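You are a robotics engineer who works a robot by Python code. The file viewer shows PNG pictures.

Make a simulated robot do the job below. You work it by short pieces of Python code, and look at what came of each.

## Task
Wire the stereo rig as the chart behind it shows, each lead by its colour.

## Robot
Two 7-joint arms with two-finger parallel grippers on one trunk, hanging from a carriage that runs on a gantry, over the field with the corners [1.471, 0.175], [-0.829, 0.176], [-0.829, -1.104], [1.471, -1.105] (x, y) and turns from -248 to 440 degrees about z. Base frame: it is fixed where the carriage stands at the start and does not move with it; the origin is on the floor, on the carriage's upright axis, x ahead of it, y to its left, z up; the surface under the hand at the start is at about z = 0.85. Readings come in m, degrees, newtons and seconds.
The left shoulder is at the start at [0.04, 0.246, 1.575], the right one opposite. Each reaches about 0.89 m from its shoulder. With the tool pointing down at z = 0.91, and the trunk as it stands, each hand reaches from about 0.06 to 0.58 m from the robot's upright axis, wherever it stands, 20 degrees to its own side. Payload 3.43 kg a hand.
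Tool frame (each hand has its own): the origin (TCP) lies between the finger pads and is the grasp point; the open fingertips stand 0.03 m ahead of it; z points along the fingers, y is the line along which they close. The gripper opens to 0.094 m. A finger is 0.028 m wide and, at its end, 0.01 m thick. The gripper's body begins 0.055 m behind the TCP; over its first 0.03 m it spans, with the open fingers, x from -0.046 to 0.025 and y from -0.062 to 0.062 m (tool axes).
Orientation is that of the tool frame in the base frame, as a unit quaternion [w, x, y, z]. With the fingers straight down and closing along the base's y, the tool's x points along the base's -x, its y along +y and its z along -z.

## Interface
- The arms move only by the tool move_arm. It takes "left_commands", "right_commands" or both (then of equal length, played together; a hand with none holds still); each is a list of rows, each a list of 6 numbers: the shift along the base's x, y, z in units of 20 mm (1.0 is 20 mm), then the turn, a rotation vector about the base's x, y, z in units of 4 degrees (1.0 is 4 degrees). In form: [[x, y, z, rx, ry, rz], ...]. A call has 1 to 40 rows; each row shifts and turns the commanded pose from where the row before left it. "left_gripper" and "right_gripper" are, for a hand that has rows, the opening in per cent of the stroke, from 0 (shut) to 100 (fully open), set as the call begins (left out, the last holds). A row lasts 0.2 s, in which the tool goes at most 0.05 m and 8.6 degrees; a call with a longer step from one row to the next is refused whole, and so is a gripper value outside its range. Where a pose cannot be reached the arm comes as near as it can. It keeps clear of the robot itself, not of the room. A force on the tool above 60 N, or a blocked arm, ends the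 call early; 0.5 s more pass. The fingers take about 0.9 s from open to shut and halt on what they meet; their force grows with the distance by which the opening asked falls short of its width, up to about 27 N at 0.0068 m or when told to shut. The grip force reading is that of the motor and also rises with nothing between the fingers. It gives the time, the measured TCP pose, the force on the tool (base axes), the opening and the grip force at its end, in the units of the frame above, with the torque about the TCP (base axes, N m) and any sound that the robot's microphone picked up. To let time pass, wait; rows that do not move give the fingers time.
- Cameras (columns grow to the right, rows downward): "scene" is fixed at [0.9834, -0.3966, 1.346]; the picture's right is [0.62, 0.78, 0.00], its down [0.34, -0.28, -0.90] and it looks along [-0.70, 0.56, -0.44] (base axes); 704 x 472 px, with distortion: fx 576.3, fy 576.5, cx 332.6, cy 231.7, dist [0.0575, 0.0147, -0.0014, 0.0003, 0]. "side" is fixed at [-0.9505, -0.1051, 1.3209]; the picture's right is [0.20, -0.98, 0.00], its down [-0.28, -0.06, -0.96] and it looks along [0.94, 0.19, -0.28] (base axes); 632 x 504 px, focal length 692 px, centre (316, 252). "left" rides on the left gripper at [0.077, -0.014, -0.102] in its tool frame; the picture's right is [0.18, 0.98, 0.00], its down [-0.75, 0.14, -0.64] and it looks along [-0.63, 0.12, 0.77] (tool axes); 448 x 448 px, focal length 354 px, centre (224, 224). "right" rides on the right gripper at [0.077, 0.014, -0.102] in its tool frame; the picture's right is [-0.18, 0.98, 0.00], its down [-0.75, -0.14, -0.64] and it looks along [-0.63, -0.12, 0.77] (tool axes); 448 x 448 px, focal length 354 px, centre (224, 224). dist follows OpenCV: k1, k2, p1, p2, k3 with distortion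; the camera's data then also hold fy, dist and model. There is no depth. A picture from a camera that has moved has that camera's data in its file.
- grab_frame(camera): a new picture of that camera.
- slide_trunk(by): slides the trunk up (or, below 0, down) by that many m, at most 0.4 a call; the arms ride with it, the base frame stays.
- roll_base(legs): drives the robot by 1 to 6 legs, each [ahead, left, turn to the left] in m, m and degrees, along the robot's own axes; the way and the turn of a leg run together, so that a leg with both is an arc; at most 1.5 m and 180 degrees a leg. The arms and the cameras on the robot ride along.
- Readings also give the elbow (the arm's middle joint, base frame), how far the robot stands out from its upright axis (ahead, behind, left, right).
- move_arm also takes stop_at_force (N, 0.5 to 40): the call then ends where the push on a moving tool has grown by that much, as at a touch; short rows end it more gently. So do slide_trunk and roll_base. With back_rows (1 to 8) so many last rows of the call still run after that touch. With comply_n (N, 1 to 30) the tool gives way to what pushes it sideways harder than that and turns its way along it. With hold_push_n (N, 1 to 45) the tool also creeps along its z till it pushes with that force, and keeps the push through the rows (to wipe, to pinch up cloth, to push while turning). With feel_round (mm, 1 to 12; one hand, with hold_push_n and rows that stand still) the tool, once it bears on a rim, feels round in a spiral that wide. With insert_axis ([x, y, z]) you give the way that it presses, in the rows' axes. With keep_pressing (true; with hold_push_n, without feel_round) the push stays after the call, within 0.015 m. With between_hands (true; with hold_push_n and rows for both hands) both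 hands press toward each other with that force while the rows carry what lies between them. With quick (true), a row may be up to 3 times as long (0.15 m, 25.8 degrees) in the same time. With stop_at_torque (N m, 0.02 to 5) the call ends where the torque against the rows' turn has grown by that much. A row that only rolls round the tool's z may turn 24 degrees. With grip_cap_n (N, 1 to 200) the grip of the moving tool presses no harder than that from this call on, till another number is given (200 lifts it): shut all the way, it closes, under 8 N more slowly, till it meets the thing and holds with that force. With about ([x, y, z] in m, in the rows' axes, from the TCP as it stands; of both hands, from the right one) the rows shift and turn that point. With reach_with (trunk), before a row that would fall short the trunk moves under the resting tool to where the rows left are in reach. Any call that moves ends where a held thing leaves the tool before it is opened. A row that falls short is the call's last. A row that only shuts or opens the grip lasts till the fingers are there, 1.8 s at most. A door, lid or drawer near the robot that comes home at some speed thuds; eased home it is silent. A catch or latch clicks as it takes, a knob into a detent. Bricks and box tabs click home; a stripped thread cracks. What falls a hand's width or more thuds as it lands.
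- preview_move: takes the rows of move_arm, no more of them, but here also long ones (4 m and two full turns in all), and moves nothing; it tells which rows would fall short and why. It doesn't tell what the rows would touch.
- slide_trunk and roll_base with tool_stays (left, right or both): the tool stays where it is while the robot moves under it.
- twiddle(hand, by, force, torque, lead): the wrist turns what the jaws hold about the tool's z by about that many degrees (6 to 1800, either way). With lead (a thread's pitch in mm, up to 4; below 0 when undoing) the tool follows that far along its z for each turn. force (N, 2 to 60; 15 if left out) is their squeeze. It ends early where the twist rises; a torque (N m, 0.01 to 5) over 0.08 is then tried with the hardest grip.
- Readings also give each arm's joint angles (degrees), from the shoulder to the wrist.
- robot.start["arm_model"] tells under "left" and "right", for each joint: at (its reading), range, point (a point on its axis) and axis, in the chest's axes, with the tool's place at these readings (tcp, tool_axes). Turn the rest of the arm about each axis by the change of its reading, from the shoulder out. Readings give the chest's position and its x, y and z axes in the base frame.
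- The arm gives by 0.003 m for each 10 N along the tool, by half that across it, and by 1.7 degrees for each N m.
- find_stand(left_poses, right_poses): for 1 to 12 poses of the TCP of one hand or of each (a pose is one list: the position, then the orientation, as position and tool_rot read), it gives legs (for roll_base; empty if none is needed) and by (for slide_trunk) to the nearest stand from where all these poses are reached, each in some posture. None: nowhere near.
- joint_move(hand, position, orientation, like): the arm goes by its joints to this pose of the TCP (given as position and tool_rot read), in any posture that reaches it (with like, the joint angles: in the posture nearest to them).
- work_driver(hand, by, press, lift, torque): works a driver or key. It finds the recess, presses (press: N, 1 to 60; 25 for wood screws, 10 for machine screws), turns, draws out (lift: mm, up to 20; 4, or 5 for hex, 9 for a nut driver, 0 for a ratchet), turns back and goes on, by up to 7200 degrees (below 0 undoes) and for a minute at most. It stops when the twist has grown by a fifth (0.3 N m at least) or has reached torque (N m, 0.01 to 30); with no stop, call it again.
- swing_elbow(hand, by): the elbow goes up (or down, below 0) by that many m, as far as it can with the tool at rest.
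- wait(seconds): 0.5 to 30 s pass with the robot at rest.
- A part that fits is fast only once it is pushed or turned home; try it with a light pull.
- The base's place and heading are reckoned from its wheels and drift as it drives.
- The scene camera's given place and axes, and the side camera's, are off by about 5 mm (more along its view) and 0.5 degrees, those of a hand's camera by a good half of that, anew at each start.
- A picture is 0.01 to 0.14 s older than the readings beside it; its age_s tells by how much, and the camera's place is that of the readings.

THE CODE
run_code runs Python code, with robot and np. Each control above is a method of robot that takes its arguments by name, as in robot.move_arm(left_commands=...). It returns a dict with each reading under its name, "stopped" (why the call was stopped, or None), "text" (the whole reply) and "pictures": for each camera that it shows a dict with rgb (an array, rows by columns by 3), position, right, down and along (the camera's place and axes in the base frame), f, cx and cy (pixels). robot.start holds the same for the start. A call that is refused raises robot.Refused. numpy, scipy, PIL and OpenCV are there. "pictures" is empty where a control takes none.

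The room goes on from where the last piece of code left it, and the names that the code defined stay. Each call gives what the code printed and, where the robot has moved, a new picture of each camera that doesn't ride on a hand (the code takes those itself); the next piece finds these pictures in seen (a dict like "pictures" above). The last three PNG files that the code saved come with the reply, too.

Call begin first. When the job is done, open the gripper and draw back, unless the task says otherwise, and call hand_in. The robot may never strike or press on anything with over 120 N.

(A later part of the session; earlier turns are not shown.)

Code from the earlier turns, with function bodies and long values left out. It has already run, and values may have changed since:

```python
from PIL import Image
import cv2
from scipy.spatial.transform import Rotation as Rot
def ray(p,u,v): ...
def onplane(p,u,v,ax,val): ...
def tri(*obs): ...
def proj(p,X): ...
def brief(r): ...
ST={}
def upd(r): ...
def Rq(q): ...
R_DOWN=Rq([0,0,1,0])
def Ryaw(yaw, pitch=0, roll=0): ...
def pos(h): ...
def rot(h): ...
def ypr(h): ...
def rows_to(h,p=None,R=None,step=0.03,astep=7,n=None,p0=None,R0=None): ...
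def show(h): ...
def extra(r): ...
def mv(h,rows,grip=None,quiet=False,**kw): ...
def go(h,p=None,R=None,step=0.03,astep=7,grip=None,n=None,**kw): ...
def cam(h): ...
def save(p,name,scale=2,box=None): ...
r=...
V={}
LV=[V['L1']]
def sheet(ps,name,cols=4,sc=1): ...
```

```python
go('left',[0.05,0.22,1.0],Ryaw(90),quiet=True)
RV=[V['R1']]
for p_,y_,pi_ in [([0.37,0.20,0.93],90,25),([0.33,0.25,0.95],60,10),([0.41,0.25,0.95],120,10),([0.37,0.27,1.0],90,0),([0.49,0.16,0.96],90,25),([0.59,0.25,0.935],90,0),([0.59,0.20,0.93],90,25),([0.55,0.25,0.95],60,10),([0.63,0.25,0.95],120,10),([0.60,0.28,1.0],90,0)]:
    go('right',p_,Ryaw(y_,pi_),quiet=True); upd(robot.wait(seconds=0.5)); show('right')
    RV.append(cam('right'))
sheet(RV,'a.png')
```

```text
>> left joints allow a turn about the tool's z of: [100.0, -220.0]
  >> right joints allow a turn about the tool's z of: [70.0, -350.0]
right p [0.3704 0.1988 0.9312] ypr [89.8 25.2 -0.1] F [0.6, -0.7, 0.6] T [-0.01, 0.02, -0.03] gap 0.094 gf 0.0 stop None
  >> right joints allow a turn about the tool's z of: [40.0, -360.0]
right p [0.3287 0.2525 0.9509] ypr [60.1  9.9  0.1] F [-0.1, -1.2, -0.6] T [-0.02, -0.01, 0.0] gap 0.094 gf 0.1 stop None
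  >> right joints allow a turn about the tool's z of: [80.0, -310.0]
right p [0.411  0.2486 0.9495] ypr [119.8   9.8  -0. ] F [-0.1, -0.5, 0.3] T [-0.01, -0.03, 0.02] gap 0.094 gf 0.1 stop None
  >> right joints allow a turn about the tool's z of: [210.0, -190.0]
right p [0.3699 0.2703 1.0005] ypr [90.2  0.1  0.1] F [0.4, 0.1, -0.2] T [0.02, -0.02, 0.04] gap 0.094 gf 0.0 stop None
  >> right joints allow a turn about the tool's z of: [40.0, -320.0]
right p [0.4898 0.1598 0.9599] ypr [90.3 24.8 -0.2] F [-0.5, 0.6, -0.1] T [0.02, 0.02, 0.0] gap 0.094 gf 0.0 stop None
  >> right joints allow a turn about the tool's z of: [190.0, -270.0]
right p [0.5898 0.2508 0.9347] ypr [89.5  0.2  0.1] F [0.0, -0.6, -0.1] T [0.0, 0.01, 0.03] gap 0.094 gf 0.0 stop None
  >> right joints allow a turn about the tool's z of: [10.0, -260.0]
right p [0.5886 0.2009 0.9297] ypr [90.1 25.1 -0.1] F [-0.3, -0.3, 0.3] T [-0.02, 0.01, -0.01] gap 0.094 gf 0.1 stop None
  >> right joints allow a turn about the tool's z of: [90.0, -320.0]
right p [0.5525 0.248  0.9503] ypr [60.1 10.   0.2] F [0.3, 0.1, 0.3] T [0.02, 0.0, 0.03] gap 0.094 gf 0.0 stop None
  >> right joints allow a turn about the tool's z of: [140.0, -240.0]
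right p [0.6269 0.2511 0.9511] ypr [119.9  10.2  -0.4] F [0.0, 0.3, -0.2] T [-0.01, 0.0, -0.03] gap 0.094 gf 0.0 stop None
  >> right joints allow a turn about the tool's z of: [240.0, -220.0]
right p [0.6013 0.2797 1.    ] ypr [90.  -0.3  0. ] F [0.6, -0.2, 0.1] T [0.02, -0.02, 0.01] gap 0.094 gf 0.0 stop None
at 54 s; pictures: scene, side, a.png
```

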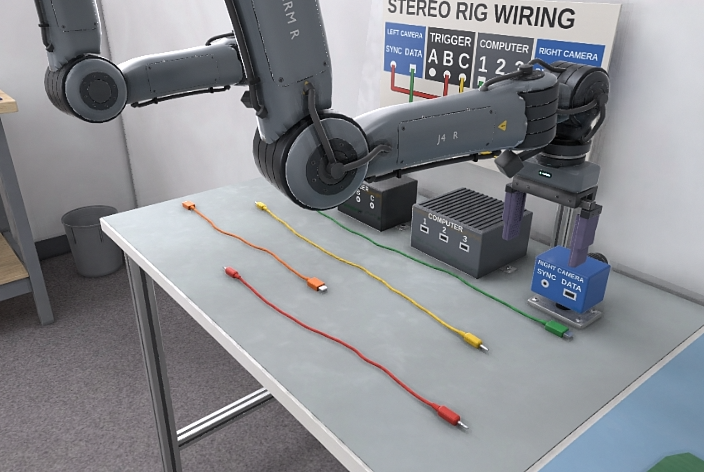

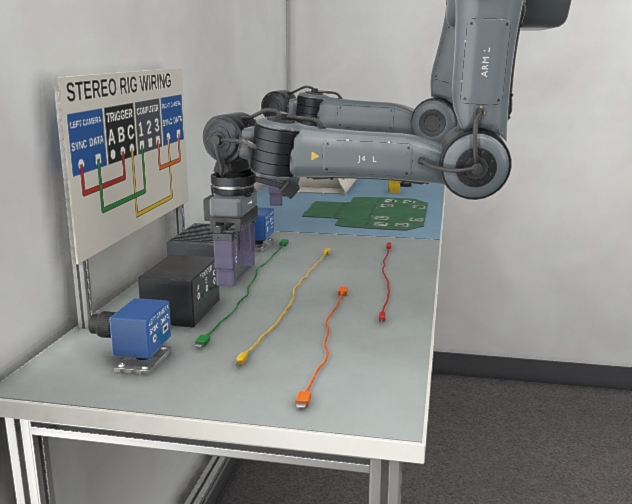

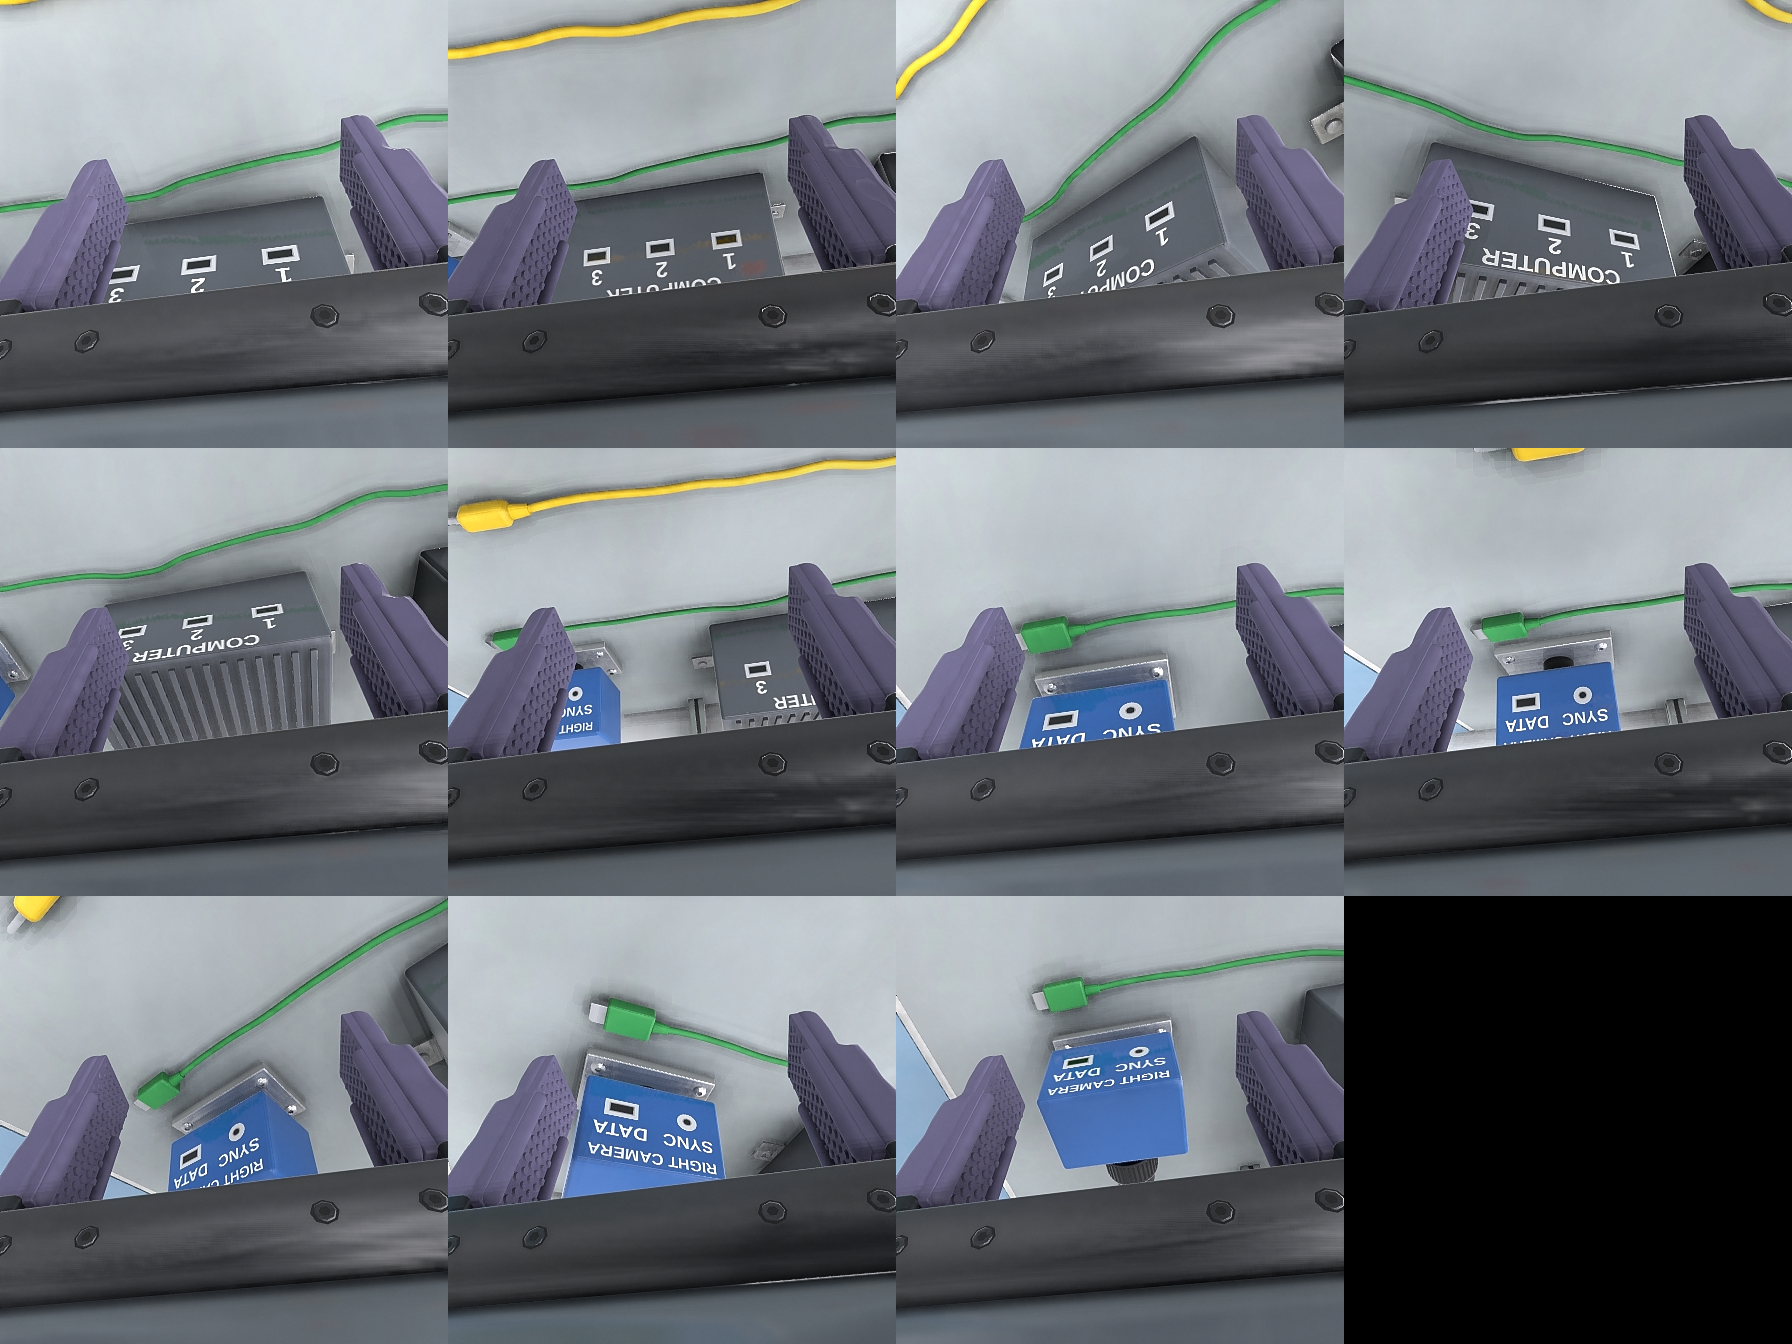

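```python
from scipy import ndimage as ndi
from scipy.optimize import least_squares
def portc(p,u,v,W=28,dbg=None):
    k=6
    im=p['rgb'].astype(np.float32)
    u0,v0=int(round(u))-W,int(round(v))-W
    c=im[v0:v0+2*W,u0:u0+2*W]
    g=cv2.resize(c.mean(2)*0.5+c[...,0]*0.5,None,fx=k,fy=k,interpolation=cv2.INTER_CUBIC)
    cc=g[(W-12)*k:(W+12)*k,(W-14)*k:(W+14)*k]
    hi=np.percentile(cc,93);lo=np.percentile(cc,35)
    m=g>(hi+lo)/2
    f=ndi.binary_fill_holes(m)
    f=ndi.binary_opening(f,iterations=14)
    lab,n=ndi.label(f);l=lab[W*k,W*k]
    if l==0: return None
    yy,xx=np.nonzero(lab==l)
    if dbg is not None:
        d=cv2.resize(c,None,fx=k,fy=k,interpolation=cv2.INTER_CUBIC).clip(0,255).astype(np.uint8)
        e=(lab==l)^ndi.binary_erosion(lab==l,iterations=2);d[e]=[255,0,0];dbg.append(cv2.resize(d,(168,168)))
    return np.array([u0+(xx.mean()+.5)/k,v0+(yy.mean()+.5)/k])   # pixel edges at integers
oL=[{'LD':(189,256),'LS':(258,265)},{'LD':(192,249),'LS':(250,257)},{'LD':(206,231),'LS':(271,218)},{'LD':(185,219),'LS':(237,248)},{'LD':(291,237)},{'B':(171,261),'A':(247,271)},{'C':(112,235),'B':(176,244),'A':(237,252)},{'C':(120,248),'B':(178,236),'A':(243,224)},{'C':(123,186),'B':(187,221),'A':(239,249)},{'C':(121,158),'B':(187,168),'A':(251,178)}]
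oR=[{'1':(280,255),'2':(198,265)},{'1':(278,240),'2':(212,249),'3':(149,257)},{'1':(263,215),'2':(205,248),'3':(157,275)},{'1':(281,240),'2':(209,224)},{'1':(267,163),'2':(198,174),'3':(133,184)},{'3':(310,221),'RS':(127,245)},{'RS':(234,263),'RD':(164,272)},{'RS':(238,247),'RD':(181,254)},{'RS':(237,235),'RD':(190,261)},{'RS':(239,227),'RD':(174,213)},{'RS':(243,156),'RD':(183,167)}]
dbg=[];OBS={'left':[],'right':[]}
for h,Vs,os_ in(('left',LV,oL),('right',RV,oR)):
    for p,o in zip(Vs,os_):
        for n,(u,v) in o.items():
            c=portc(p,u,v,dbg=dbg)
            if c is None or np.linalg.norm(c-[u,v])>2.5: print('bad',h,n,u,v,c);continue
            OBS[h].append((p,n,c))
sheet(dbg,'a.png',cols=9)
for p in LV[:4]: print(p['R'].inv().apply(p['position']-p['tcp']),p['R'].inv().apply(p['along']))
```

```text
[ 0.0774 -0.0155 -0.1017] [-0.6337  0.1161  0.7649]
[ 0.0771 -0.017  -0.1026] [-0.6288  0.1183  0.7685]
[ 0.0775 -0.0147 -0.1022] [-0.6326  0.1163  0.7656]
[ 0.0776 -0.0155 -0.1016] [-0.6325  0.1181  0.7655]
at 54 s; pictures: a.png
```

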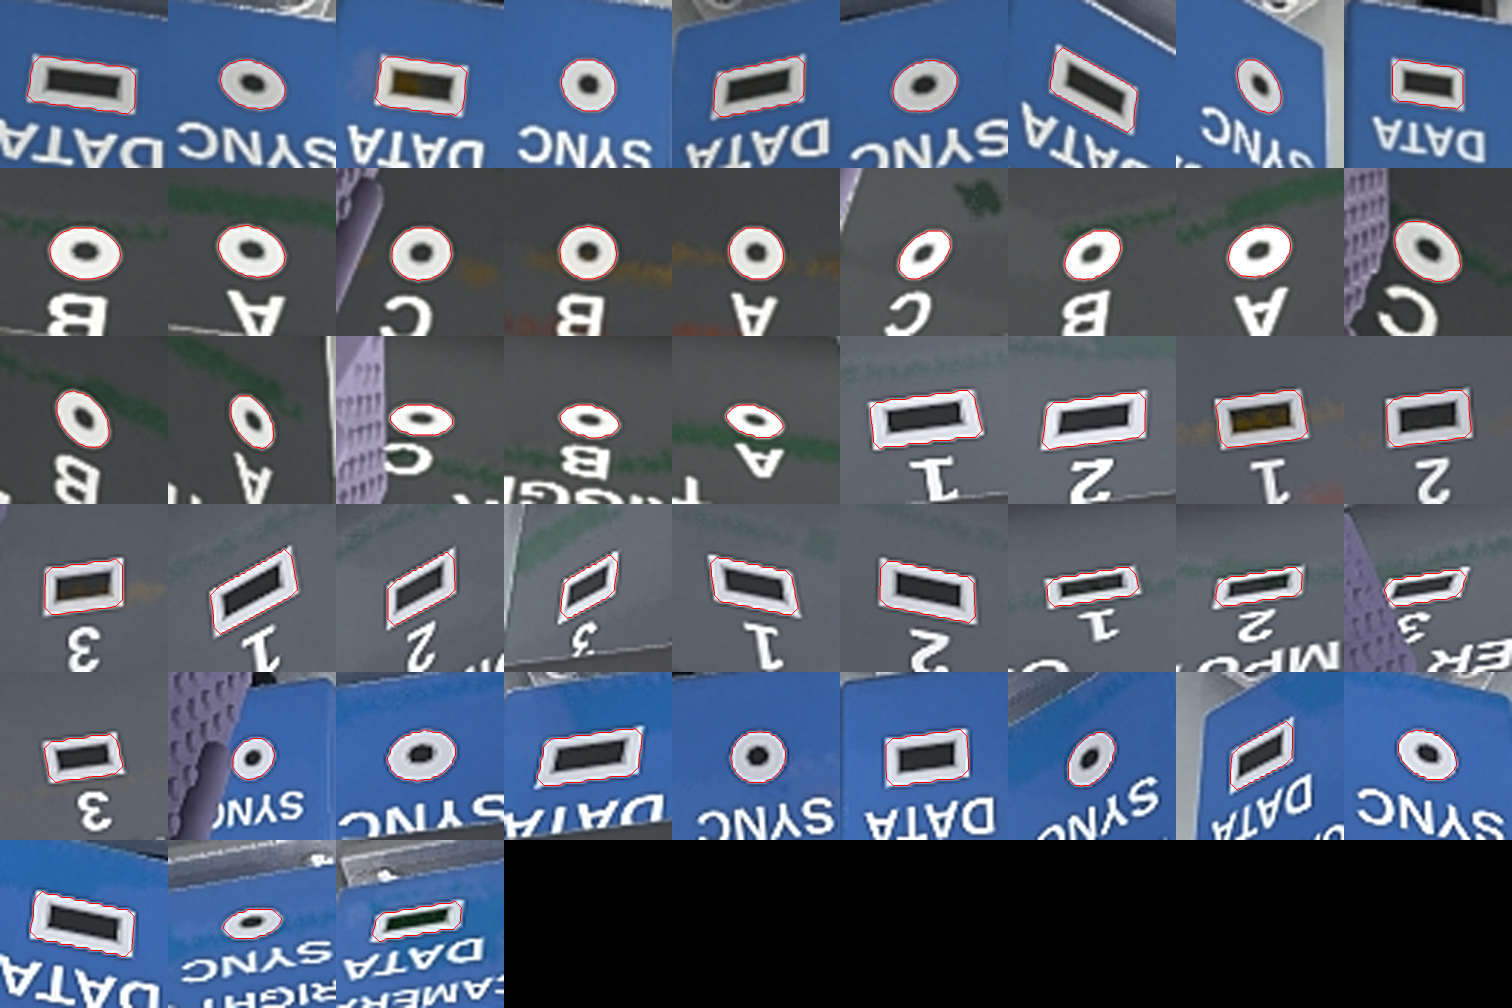

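```python
def camR(p):
    M=np.array([p['right'],p['down'],p['along']]).T
    return Rot.from_matrix(M)
def corr(p,x):
    R=camR(p);q=dict(p);q['position']=np.array(p['position'])+R.apply(x[:3])
    M=(R*Rot.from_rotvec(x[3:6])).as_matrix();q['right'],q['down'],q['along']=M.T;return q
CAL={};PORT={}
def fit(h):
    obs=OBS[h];names=sorted({n for _,n,_ in obs})
    X0=np.concatenate([tri(*[(p,*c) for p,m,c in obs if m==n])[0] for n in names])
    def res(x):
        r=[proj(corr(p,x[:6]),x[6+3*names.index(n):9+3*names.index(n)])-c for p,n,c in obs]
        return np.r_[np.concatenate(r)/0.3,x[:3]/0.003,x[3:6]/0.005]
    x0=np.r_[np.zeros(6),X0]
    s=least_squares(res,x0,x_scale=0.001)
    sd=np.sqrt(np.diag(np.linalg.inv(s.jac.T@s.jac)))
    print(h,'rms0',np.sqrt(np.mean(res(x0)[:-6]**2))*.3,'rms',np.sqrt(np.mean(s.fun[:-6]**2))*.3,'cal',s.x[:3]*1000,np.degrees(s.x[3:6]),'sd',sd[:3]*1000)
    CAL[h]=s.x[:6]
    for i,n in enumerate(names):
        PORT[n]=s.x[6+3*i:9+3*i];print(n,PORT[n],sd[6+3*i:9+3*i]*1000)
fit('left');fit('right')
MNT={}
for h,Vs in(('left',LV),('right',RV)):
    t=np.array([p['R'].inv().apply(p['position']-p['tcp']) for p in Vs])
    Rm=Rot.concatenate([p['R'].inv()*camR(p) for p in Vs]).mean()
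    print(h,t.mean(0),t.std(0),Rm.as_matrix().T)
    MNT[h]=(t.mean(0),Rm)
```

```text
left rms0 0.7780889842619391 rms 0.47641581111154024 cal [-2.9676 -4.2522  4.9083] [-0.2302  0.4842  0.1951] sd [0.4979 0.4909 0.7733]
A [0.1266 0.3137 0.8976] [0.1972 0.224  0.5698]
B [0.1683 0.3137 0.8974] [0.1957 0.2123 0.5767]
C [0.2099 0.3138 0.8971] [0.2553 0.2409 0.5871]
LD [-0.0215  0.3141  0.8982] [0.1913 0.2349 0.582 ]
LS [-0.0611  0.3137  0.8988] [0.2178 0.2643 0.5737]
right rms0 0.8561261121496601 rms 0.6996763554962488 cal [-1.0429 -1.6676  1.7513] [-0.3198  0.0623 -0.6437] sd [0.4391 0.4915 0.5792]
1 [0.3503 0.3132 0.9002] [0.2058 0.2087 0.5093]
2 [0.3962 0.3136 0.9004] [0.2225 0.2198 0.5074]
3 [0.4424 0.3149 0.8997] [0.2575 0.2991 0.5567]
RD [0.6368 0.3145 0.9   ] [0.2361 0.2305 0.5061]
RS [0.5967 0.3139 0.9001] [0.2099 0.2146 0.5114]
left [ 0.0777 -0.0157 -0.1017] [0.0009 0.0007 0.0006] [[ 0.1838  0.983   0.0002]
 [-0.7533  0.141  -0.6424]
 [-0.6314  0.1179  0.7664]]
right [ 0.0771  0.0142 -0.1017] [0.001  0.0008 0.0007] [[-0.1845  0.9828  0.0006]
 [-0.7537 -0.1411 -0.6419]
 [-0.6308 -0.1189  0.7668]]
at 54 s; pictures: none, as the robot has not moved
```

```python
from PIL import ImageDraw
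def toolcam(h,p=None,x=None):
    t,Rm=MNT[h];M=Rm.as_matrix()
    q={'position':t,'right':M[:,0],'down':M[:,1],'along':M[:,2],'f':353.7,'cx':224.,'cy':224.}
    if p is not None:q['rgb']=p['rgb']
    return corr(q,CAL[h] if x is None else x)
def overlay(p,lines,box,sc,cols=None,pts=None):
    im=Image.fromarray(p['rgb']).crop(box);im=im.resize((int(im.width*sc),int(im.height*sc)),Image.BICUBIC)
    d=ImageDraw.Draw(im)
    for i,L in enumerate(lines):
        xy=[tuple((proj(p,X)-box[:2])*sc) for X in L]
        d.line(xy,fill=(cols[i] if cols else (255,0,0)),width=1)
    for X in (pts or []):
        u,v=(proj(p,X)-box[:2])*sc;d.line([(u-6,v),(u+6,v)],fill=(255,0,255));d.line([(u,v-6),(u,v+6)],fill=(255,0,255))
    return np.array(im)
def fing(g): return [[(0.014,s*g/2,0),(0.014,s*g/2,0.03),(-0.014,s*g/2,0.03),(-0.014,s*g/2,0)] for s in(1,-1)]
ims=[]
for h,p in(('left',LV[0]),('right',RV[1])):
    ims.append(overlay(toolcam(h,p),fing(0.094),(50,100,400,260),4))
sheet(ims,'a.png',cols=1)
```

```text
at 54 s; pictures: a.png
```

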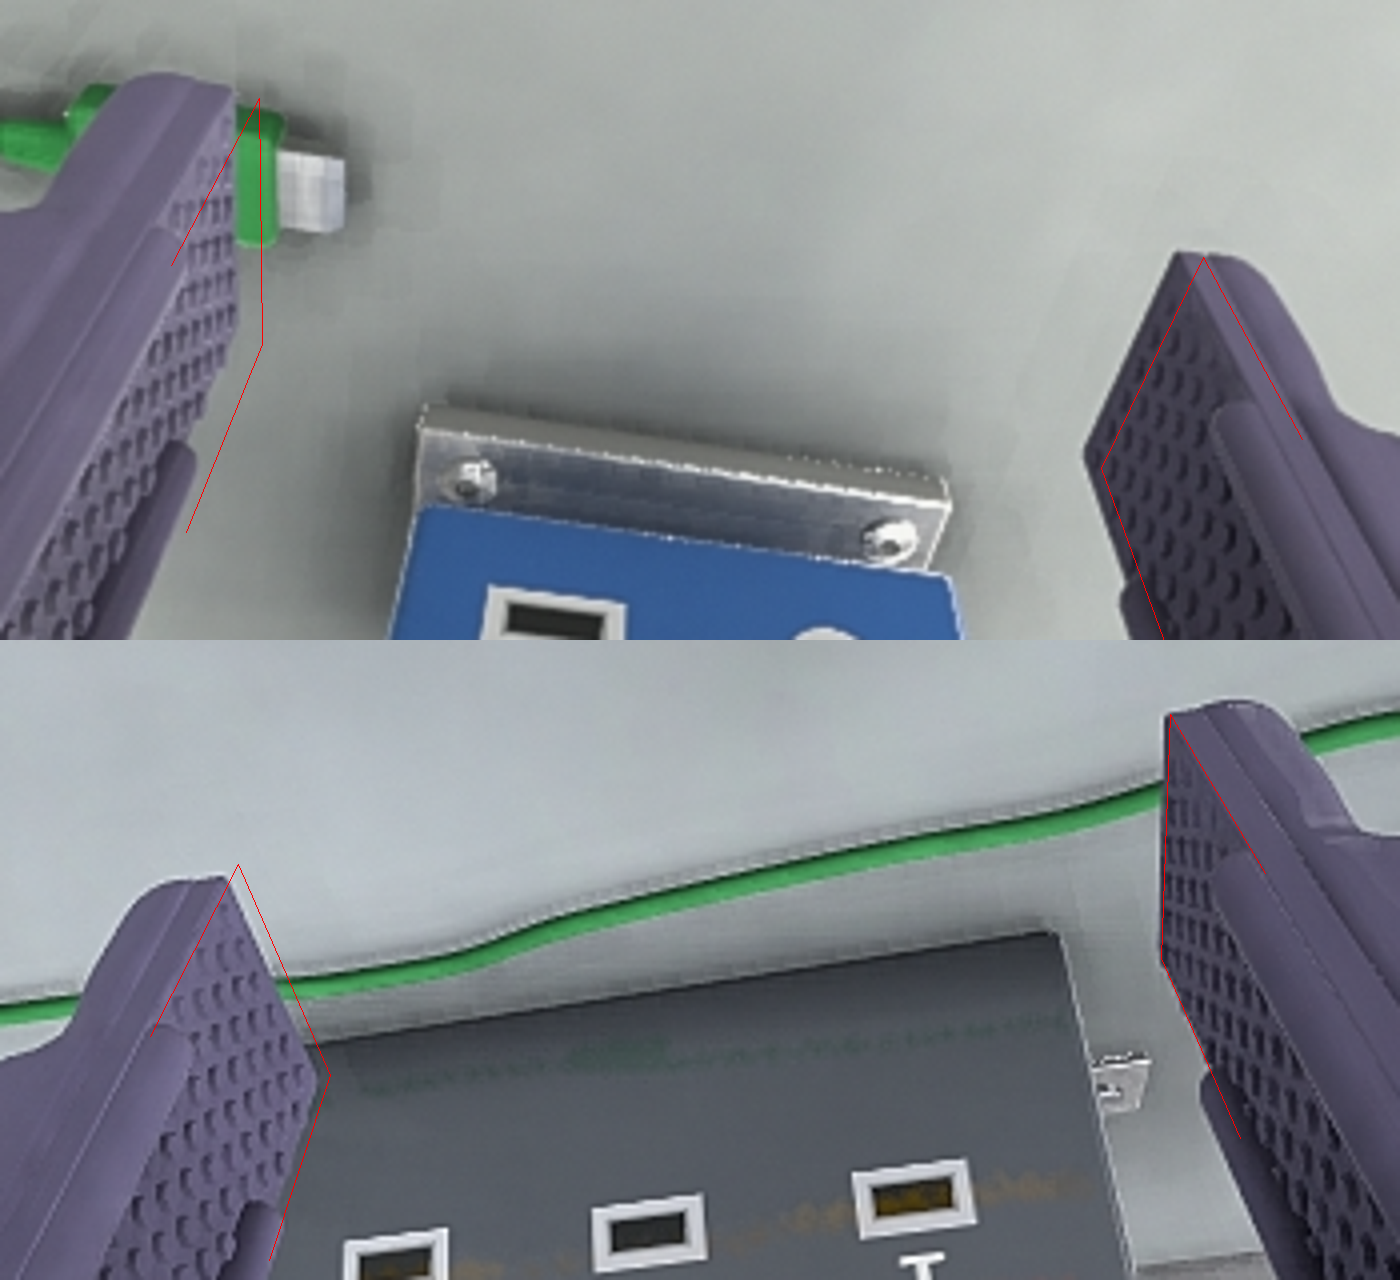

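```python
FC={'left':[((.014,-.047,.03),(108.5,122.0)),((-.014,-.047,.03),(109.5,182)),((.014,.047,.03),(344.25,162.75)),((-.014,.047,.03),(321,214))],
    'right':[((.014,-.047,.03),(106,159.25)),((-.014,-.047,.03),(129.5,210.5)),((.014,.047,.03),(341.25,119)),((-.014,.047,.03),(340,180))]}
def fit2(h,sp=0.0004,sr=0.001):
    obs=OBS[h];names=sorted({n for _,n,_ in obs});ids=[]
    for p,_,_ in obs:
        if id(p) not in ids: ids.append(id(p))
    X0=np.concatenate([PORT[n] for n in names]);nP=len(X0)
    def res(x):
        pv=x[6+nP:].reshape(-1,6)
        r=[proj(corr(corr(p,pv[ids.index(id(p))]),x[:6]),x[6+3*names.index(n):9+3*names.index(n)])-c for p,n,c in obs]
        tc=toolcam(h,x=x[:6]);rf=[proj(tc,X)-c for X,c in FC[h]]
        return np.r_[np.concatenate(r)/0.2,np.concatenate(rf)/1.0,(pv/[sp,sp,sp,sr,sr,sr]).ravel(),x[:3]/0.003,x[3:6]/0.005]
    s=least_squares(res,np.r_[CAL[h],X0,np.zeros(6*len(ids))],x_scale=0.001)
    sd=np.sqrt(np.diag(np.linalg.inv(s.jac.T@s.jac)));n=2*len(obs)
    print(h,'rms',np.sqrt(np.mean(s.fun[:n]**2))*.2,'fing',s.fun[n:n+8].round(1),'pose',np.sqrt(np.mean(s.fun[n+8:-6]**2)),'cal',s.x[:3]*1000,np.degrees(s.x[3:6]),'sd',sd[:3]*1000)
    CAL[h]=s.x[:6]
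    for i,n in enumerate(names):
        PORT[n]=s.x[6+3*i:9+3*i];print(n,PORT[n],sd[6+3*i:9+3*i]*1000)
fit2('left');fit2('right')
```

```text
left rms 0.06726509759888985 fing [ 0.5 -0.2  1.1  1.3  0.6 -1.3 -0.5  0.4] pose 0.5971503140601957 cal [ 0.5872 -2.6021  4.4924] [-0.0753  0.0176  0.2033] sd [0.5842 0.4624 0.5848]
A [0.1248 0.3137 0.8987] [0.3471 0.519  0.5851]
B [0.1664 0.3137 0.8985] [0.336  0.5096 0.5841]
C [0.2082 0.3137 0.8982] [0.3817 0.538  0.6173]
LD [-0.0233  0.3143  0.8989] [0.3597 0.5915 0.6   ]
LS [-0.063   0.3141  0.8993] [0.3965 0.6154 0.6284]
right rms 0.08596613335312699 fing [ 1.  -0.7  1.3  0.9 -0.7 -0.2 -1.   0.3] pose 0.7068052118243078 cal [ 0.0292 -1.3004  2.5451] [ 0.0963 -0.0897 -0.1865] sd [0.5535 0.4751 0.5143]
1 [0.35   0.314  0.8981] [0.3373 0.4606 0.5797]
2 [0.3962 0.3143 0.8979] [0.3231 0.4712 0.5559]
3 [0.442  0.3143 0.898 ] [0.3623 0.5039 0.5611]
RD [0.6361 0.3143 0.8982] [0.3775 0.4965 0.6147]
RS [0.596  0.3142 0.8982] [0.3418 0.4738 0.5783]
at 54 s; pictures: none, as the robot has not moved
```

```python
def cc(h,p): return corr(p,CAL[h])
def ortho(p,c,ex,ey,w,hh,ppm=6000,grid=0.01):
    c=np.array(c,float);ex=np.array(ex,float);ey=np.array(ey,float)
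    W,H=int(w*ppm),int(hh*ppm)
    a=(np.arange(W)+.5-W/2)/ppm;b=-(np.arange(H)+.5-H/2)/ppm
    A,B=np.meshgrid(a,b);X=c+A[...,None]*ex+B[...,None]*ey
    uv=proj(p,X)
    im=cv2.remap(p['rgb'],(uv[0]-.5).astype(np.float32),(uv[1]-.5).astype(np.float32),cv2.INTER_CUBIC)
    im=Image.fromarray(im);d=ImageDraw.Draw(im,'RGBA')
    if grid:
        ca,cb=c@ex,c@ey
        for k in range(int(np.ceil((ca-w/2)/grid)),int((ca+w/2)//grid)+1):
            u=(k*grid-ca)*ppm+W/2;d.line([(u,0),(u,H)],fill=(0,0,255,60));d.text((u+2,2),'%d'%round(k*grid*1000),fill=(0,0,160))
        for k in range(int(np.ceil((cb-hh/2)/grid)),int((cb+hh/2)//grid)+1):
            v=H/2-(k*grid-cb)*ppm;d.line([(0,v),(W,v)],fill=(0,0,255,60));d.text((2,v+1),'%d'%round(k*grid*1000),fill=(0,0,160))
    return np.array(im)
def top(p,x,y,z=0.856,w=0.09,hh=0.06,**k): return ortho(p,[x,y,z],[1,0,0],[0,1,0],w,hh,**k)
ims=[top(cc('left',LV[i]),0.04,0.28) for i in(3,7,9)]+[top(cc('left',LV[i]),-0.015,0.20) for i in(1,4,3)]+[top(cc('right',RV[i]),0.635,0.28) for i in(6,9,10)]
sheet(ims,'a.png',cols=3)
```

```text
at 54 s; pictures: a.png
```

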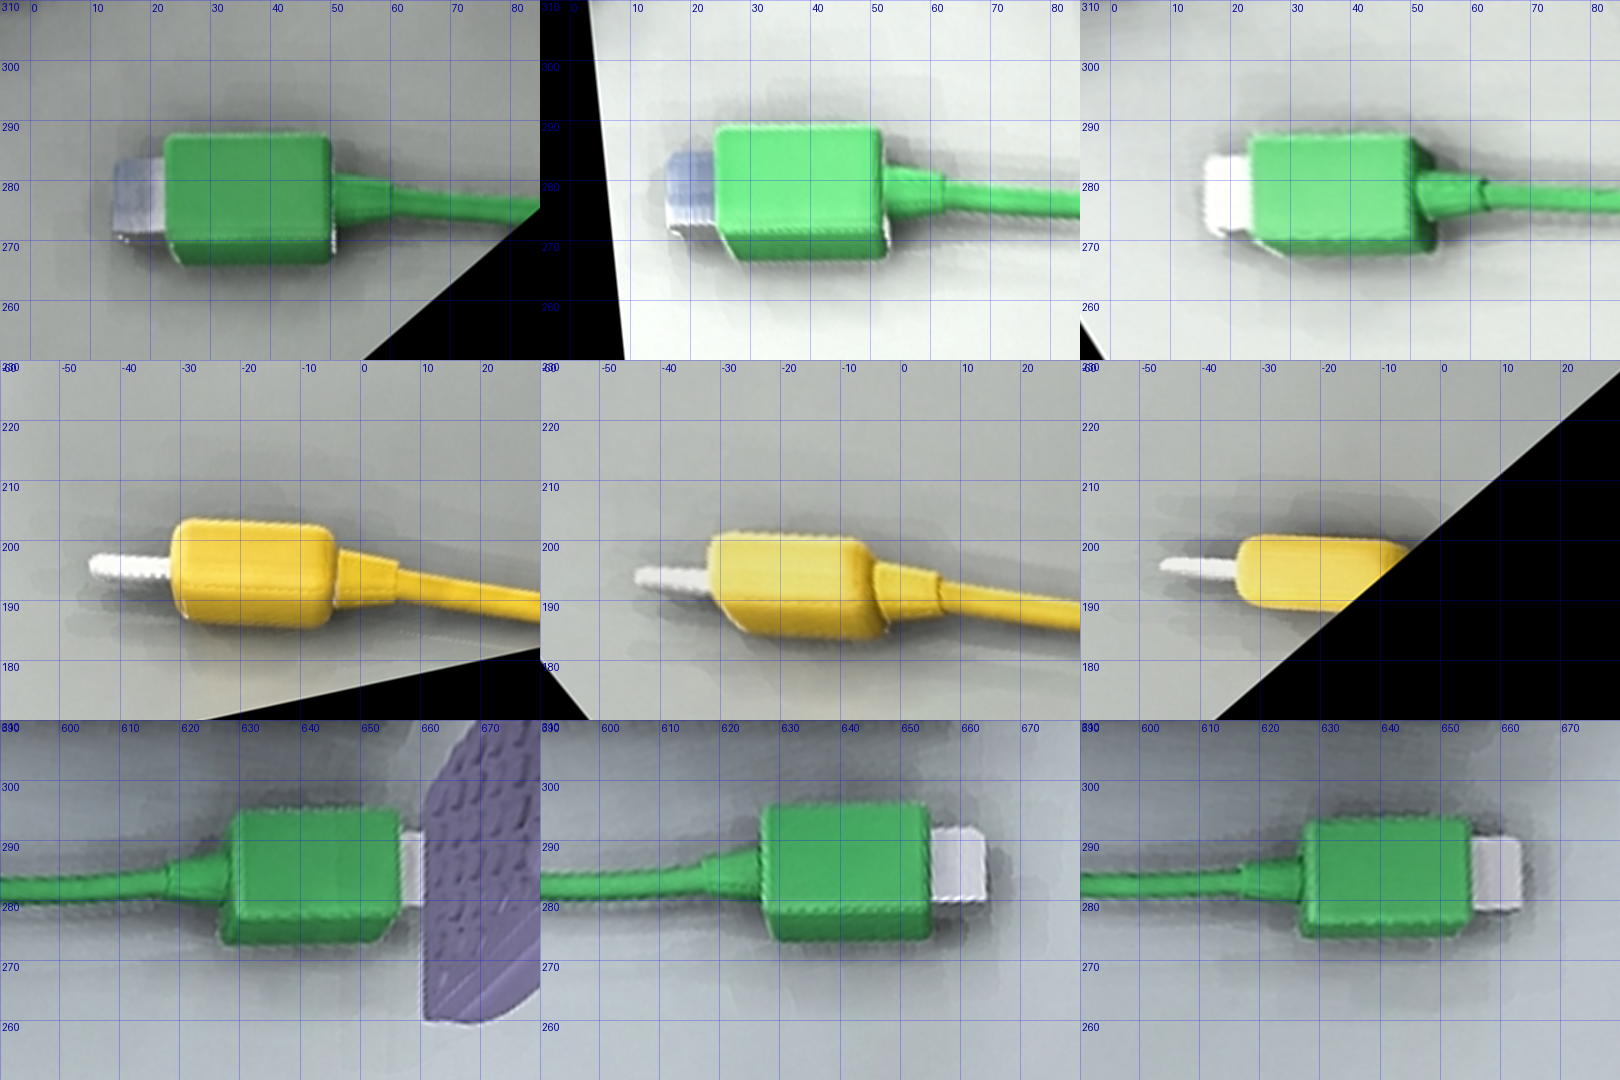

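```python
def front(p,x,z=0.90,w=0.18,hh=0.11,y=0.3145,**k): return ortho(p,[x,y,z],[1,0,0],[0,0,1],w,hh,ppm=4000,**k)
ims=[front(cc('left',LV[2]),-0.04),front(cc('left',LV[9]),0.166),front(cc('right',RV[4]),0.396),front(cc('right',RV[10]),0.616)]
sheet(ims,'a.png',cols=2)
```

```text
at 54 s; pictures: a.png
```

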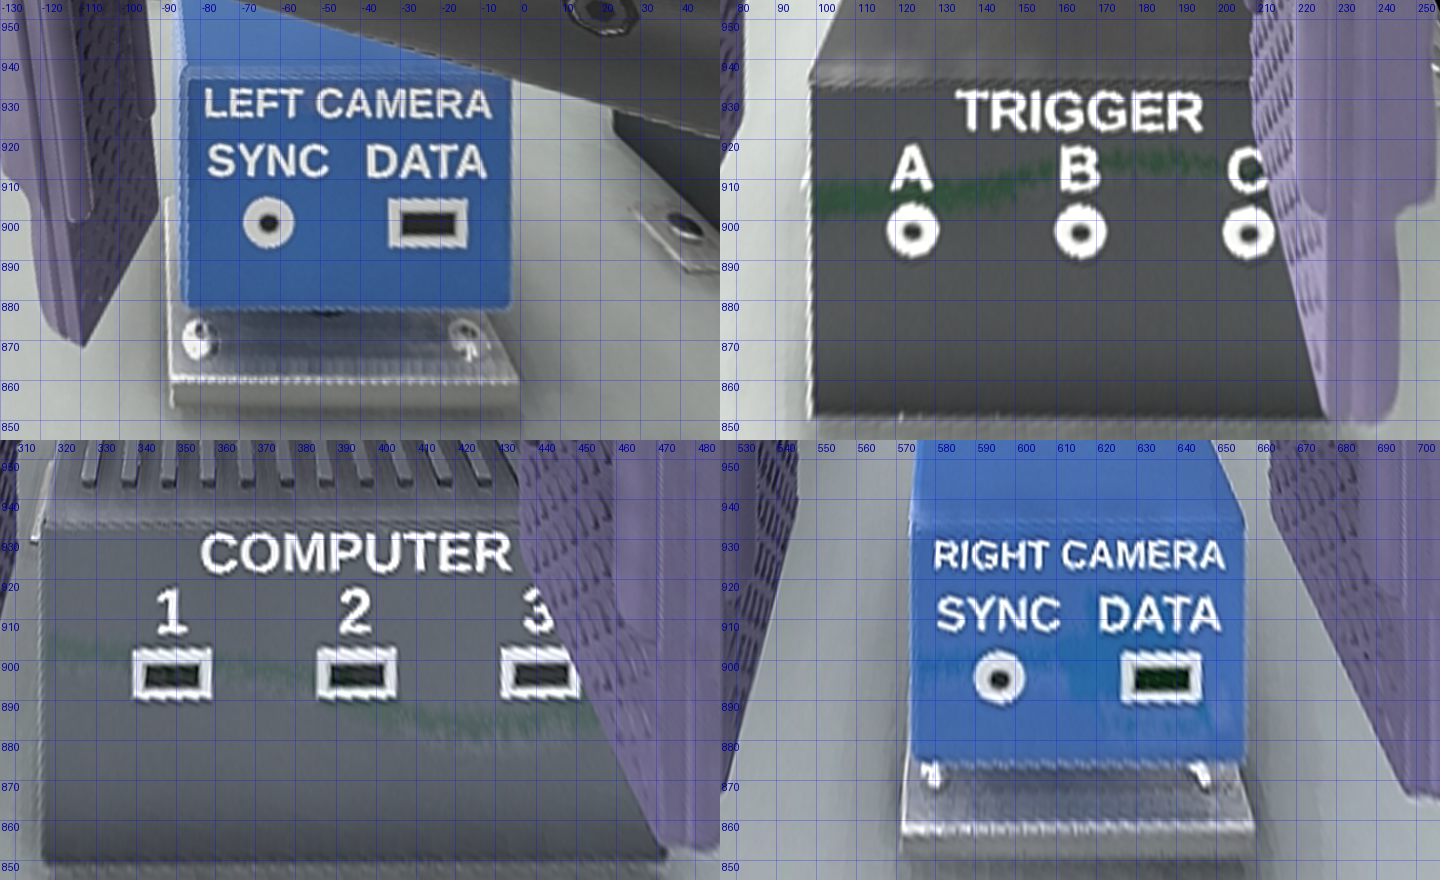

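```python
def extra(r):
    keys=('clock','left_','right_','trunk travel','robot x','stands out','chest ','left joints allow','right joints allow')
    for l in r['text'].split('\n'):
        if l.strip() and not l.startswith(keys): print('  >>',l)
def tcp_of(h,p):
    t,Rm=MNT[h];R=camR(p)*Rm.inv();return np.array(p['position'])-R.apply(t),R
def look(h):
    p=cam(h);P,R=tcp_of(h,p);q=cc(h,p);q['P']=P;q['Rt']=R;return q
def ypr_of(R):
    e=(R*R_DOWN.inv()).as_euler('ZXY',degrees=True); return np.array([e[0],-e[2],e[1]])
def go2(h,p=None,R=None,step=0.03,astep=7,grip=None,n=None,still=0,**kw):
    q=look(h)
    return mv(h,rows_to(h,p,R,step,astep,n,p0=q['P'],R0=q['Rt'])+[[0]*6]*still,grip,**kw)
print(robot.preview_move(left_commands=rows_to('left',[-0.012,0.195,0.93],Ryaw(177)))['text'])
go2('left',[-0.012,0.195,0.93],Ryaw(177),grip=40,still=1)
q=look('left');print(q['P'],ypr_of(q['Rt']))
for d in([0,0,-0.01],[0,0,-0.01]):
    mv('left',[list(np.r_[np.array(d)/0.02,0,0,0]),[0]*6]);q=look('left');print(q['P'],ypr_of(q['Rt']))
save(q,'a.png');Image.fromarray(top(q,-0.015,0.195,ppm=9000)).save('b.png')
```

```text
every row is in reach
left p [-0.0135  0.1943  0.9297] ypr [177.    0.1  -0.3] F [0.3, -0.3, -1.1] T [0.02, 0.0, 0.03] gap 0.0374 gf 0.0 stop None
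[-0.0137  0.192   0.9298] [177.1096   0.0343  -0.3221]
left p [-0.0146  0.1951  0.9212] ypr [176.9   0.1  -0.3] F [-0.4, -0.7, 0.9] T [-0.01, 0.01, -0.01] gap 0.0374 gf 0.1 stop None
[-0.0132  0.1927  0.9201] [177.0581   0.0462  -0.2618]
left p [-0.0141  0.1937  0.9089] ypr [176.9   0.2  -0.3] F [0.8, 0.0, -0.2] T [0.03, 0.01, 0.02] gap 0.0374 gf 0.1 stop None
[-0.0126  0.1923  0.9099] [177.0663   0.0072  -0.2653]
at 59 s; pictures: scene, side, a.png, b.png
```

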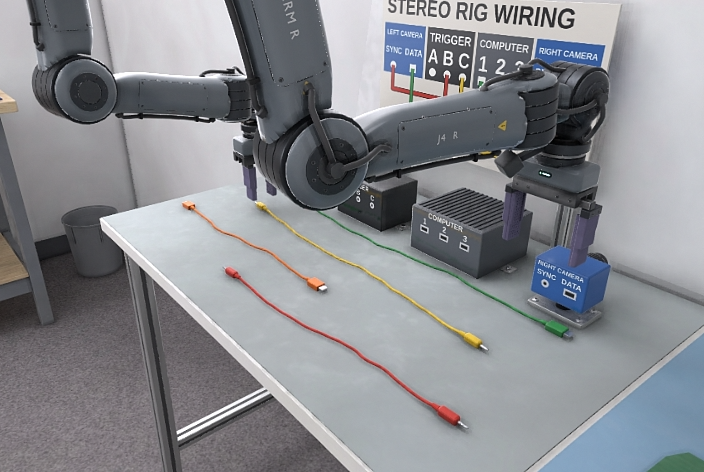

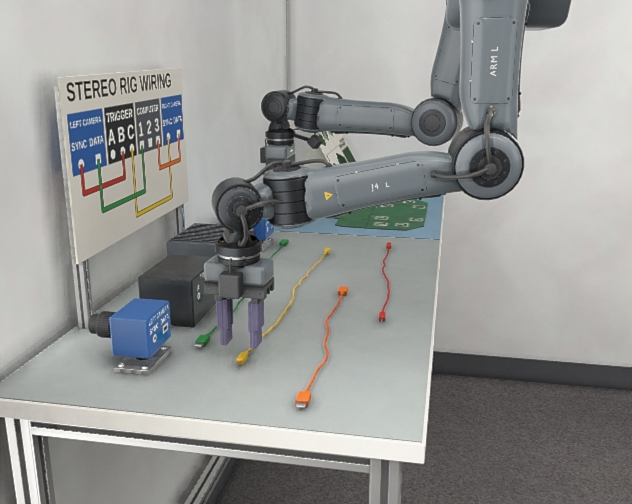

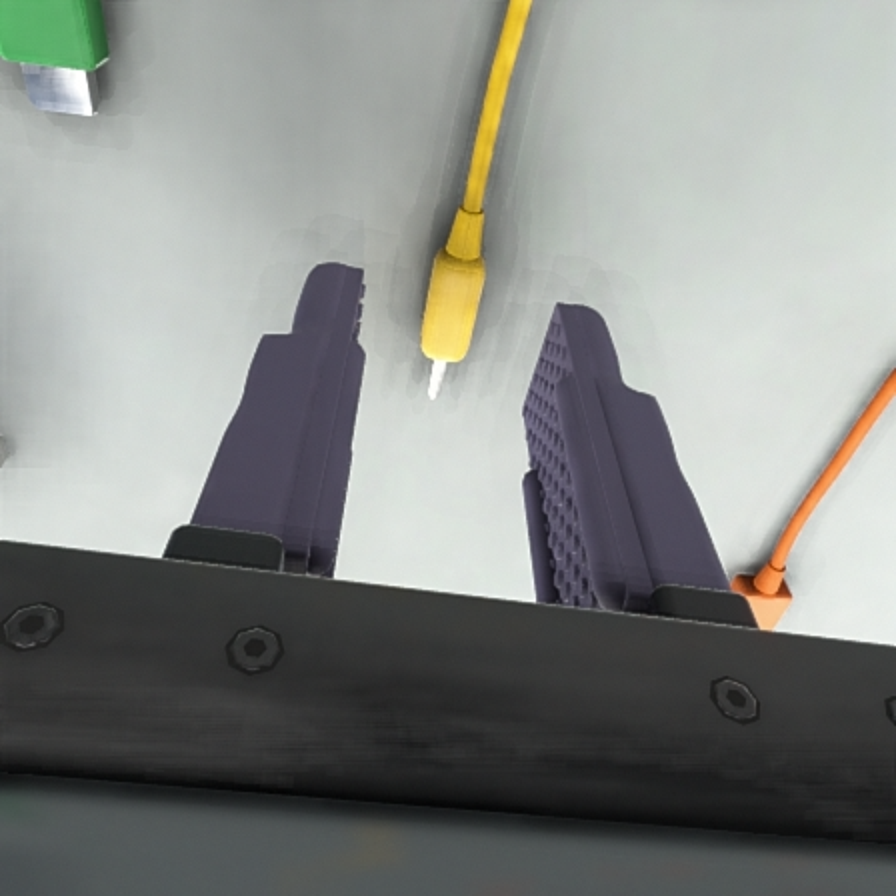

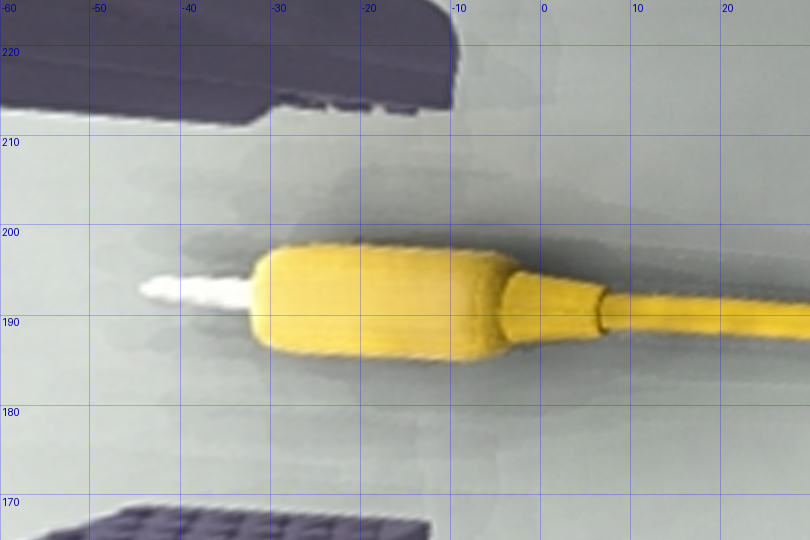

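```python
MNT['left']=(np.array([0.077,-0.0144,-0.1018]),MNT['left'][1]);MNT['right']=(np.array([0.077,0.0144,-0.1018]),MNT['right'][1])
fit2('left');fit2('right')
q=look('left');print(q['P'],pos('left'))
sheet([top(q,-0.015,0.195),top(cc('left',LV[1]),-0.015,0.195),top(cc('left',LV[3]),-0.015,0.195),top(cc('left',LV[4]),-0.015,0.195)],'a.png',cols=2)
```

```text
left rms 0.06941611861530982 fing [ 0.2 -0.5  0.7  1.1  0.5 -1.3 -0.7  0.4] pose 0.5038055172193624 cal [-0.6993 -3.4695  4.0993] [-0.1034  0.1114  0.1623] sd [0.5832 0.4619 0.5841]
A [0.1257 0.3136 0.898 ] [0.3483 0.5192 0.5857]
B [0.1675 0.3136 0.8978] [0.3368 0.51   0.5847]
C [0.2094 0.3136 0.8977] [0.3819 0.5386 0.618 ]
LD [-0.0223  0.3143  0.8983] [0.3609 0.5915 0.6009]
LS [-0.0621  0.3141  0.8985] [0.3982 0.6153 0.6294]
right rms 0.08596818383010035 fing [ 1.  -0.8  1.2  0.9 -0.7 -0.2 -1.1  0.3] pose 0.705033157829573 cal [-0.2035 -1.4082  2.5979] [ 0.0948 -0.0756 -0.1885] sd [0.5536 0.4752 0.5143]
1 [0.3502 0.314  0.8979] [0.3374 0.4606 0.5797]
2 [0.3963 0.3142 0.8978] [0.3231 0.4713 0.5559]
3 [0.4422 0.3143 0.8978] [0.3623 0.5039 0.5612]
RD [0.6363 0.3143 0.8981] [0.3775 0.4967 0.6147]
RS [0.5961 0.3142 0.8981] [0.3419 0.4738 0.5783]
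[-0.0118  0.1935  0.9097] [-0.0141  0.1937  0.9089]
at 59 s; pictures: a.png
```

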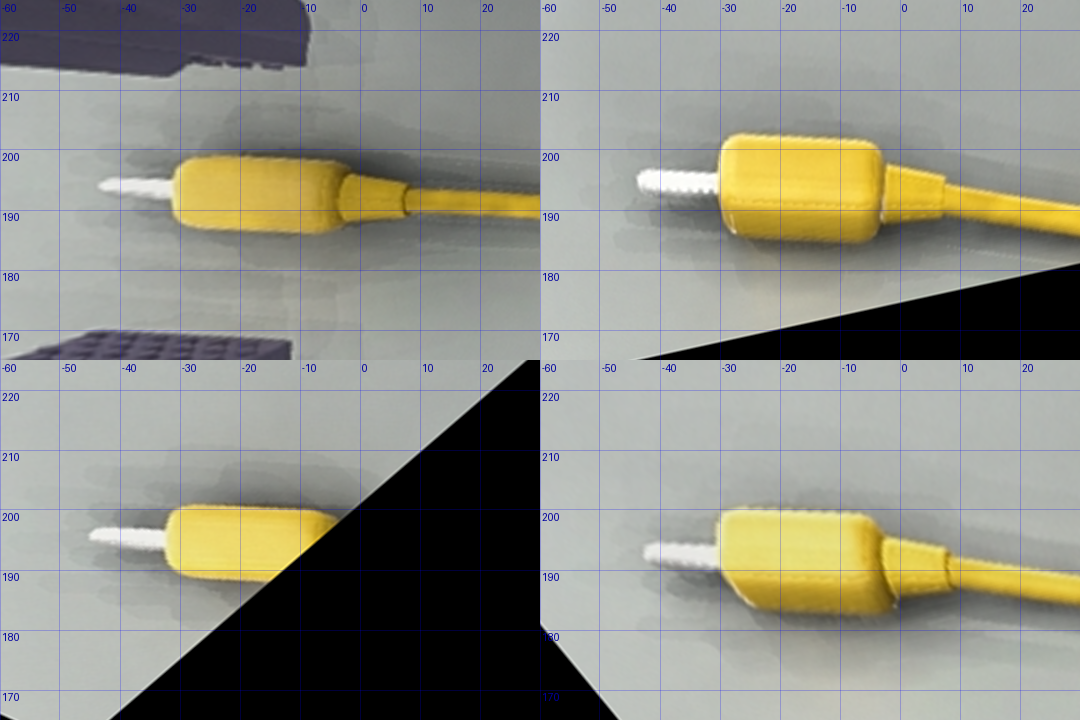

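```python
def pr(h,tag=''):
    q=look(h);print(tag,'camTCP',q['P'],ypr_of(q['Rt']).round(2));return q
def rel(h,d,n=1,still=0,**kw):
    return mv(h,[list(np.r_[np.array(d,float)/0.02/n,0,0,0])]*n+[[0]*6]*still,**kw)
go2('left',[-0.013,0.1925,0.888],Ryaw(177.5),step=0.01,grip=32,still=1);pr('left')
rel('left',[0,0,-0.012],n=20,stop_at_force=3);q=pr('left')
save(q,'a.png')
```

```text
left p [-0.0141  0.1933  0.8874] ypr [177.6   0.1  -0.2] F [0.1, 0.2, -0.1] T [-0.01, 0.03, -0.01] gap 0.0304 gf 0.0 stop None
 camTCP [-0.0135  0.1931  0.8868] [177.55   0.03  -0.04]
left p [-0.0146  0.1927  0.8801] ypr [177.6   0.   -0.2] F [0.1, -0.3, 0.4] T [-0.01, -0.04, -0.02] gap 0.0303 gf 0.2 stop stopped in row 16 (left hand): the force on the tool changed by as much as was asked; the commanded pose now lies on the row's line, as far along as the tool got
  >> stopped in row 16 (left hand): the force on the tool changed by as much as was asked; the commanded pose now lies on the row's line, as far along as the tool got
 camTCP [-0.0137  0.1943  0.8793] [177.65   0.02  -0.16]
at 63 s; pictures: scene, side, a.png
```

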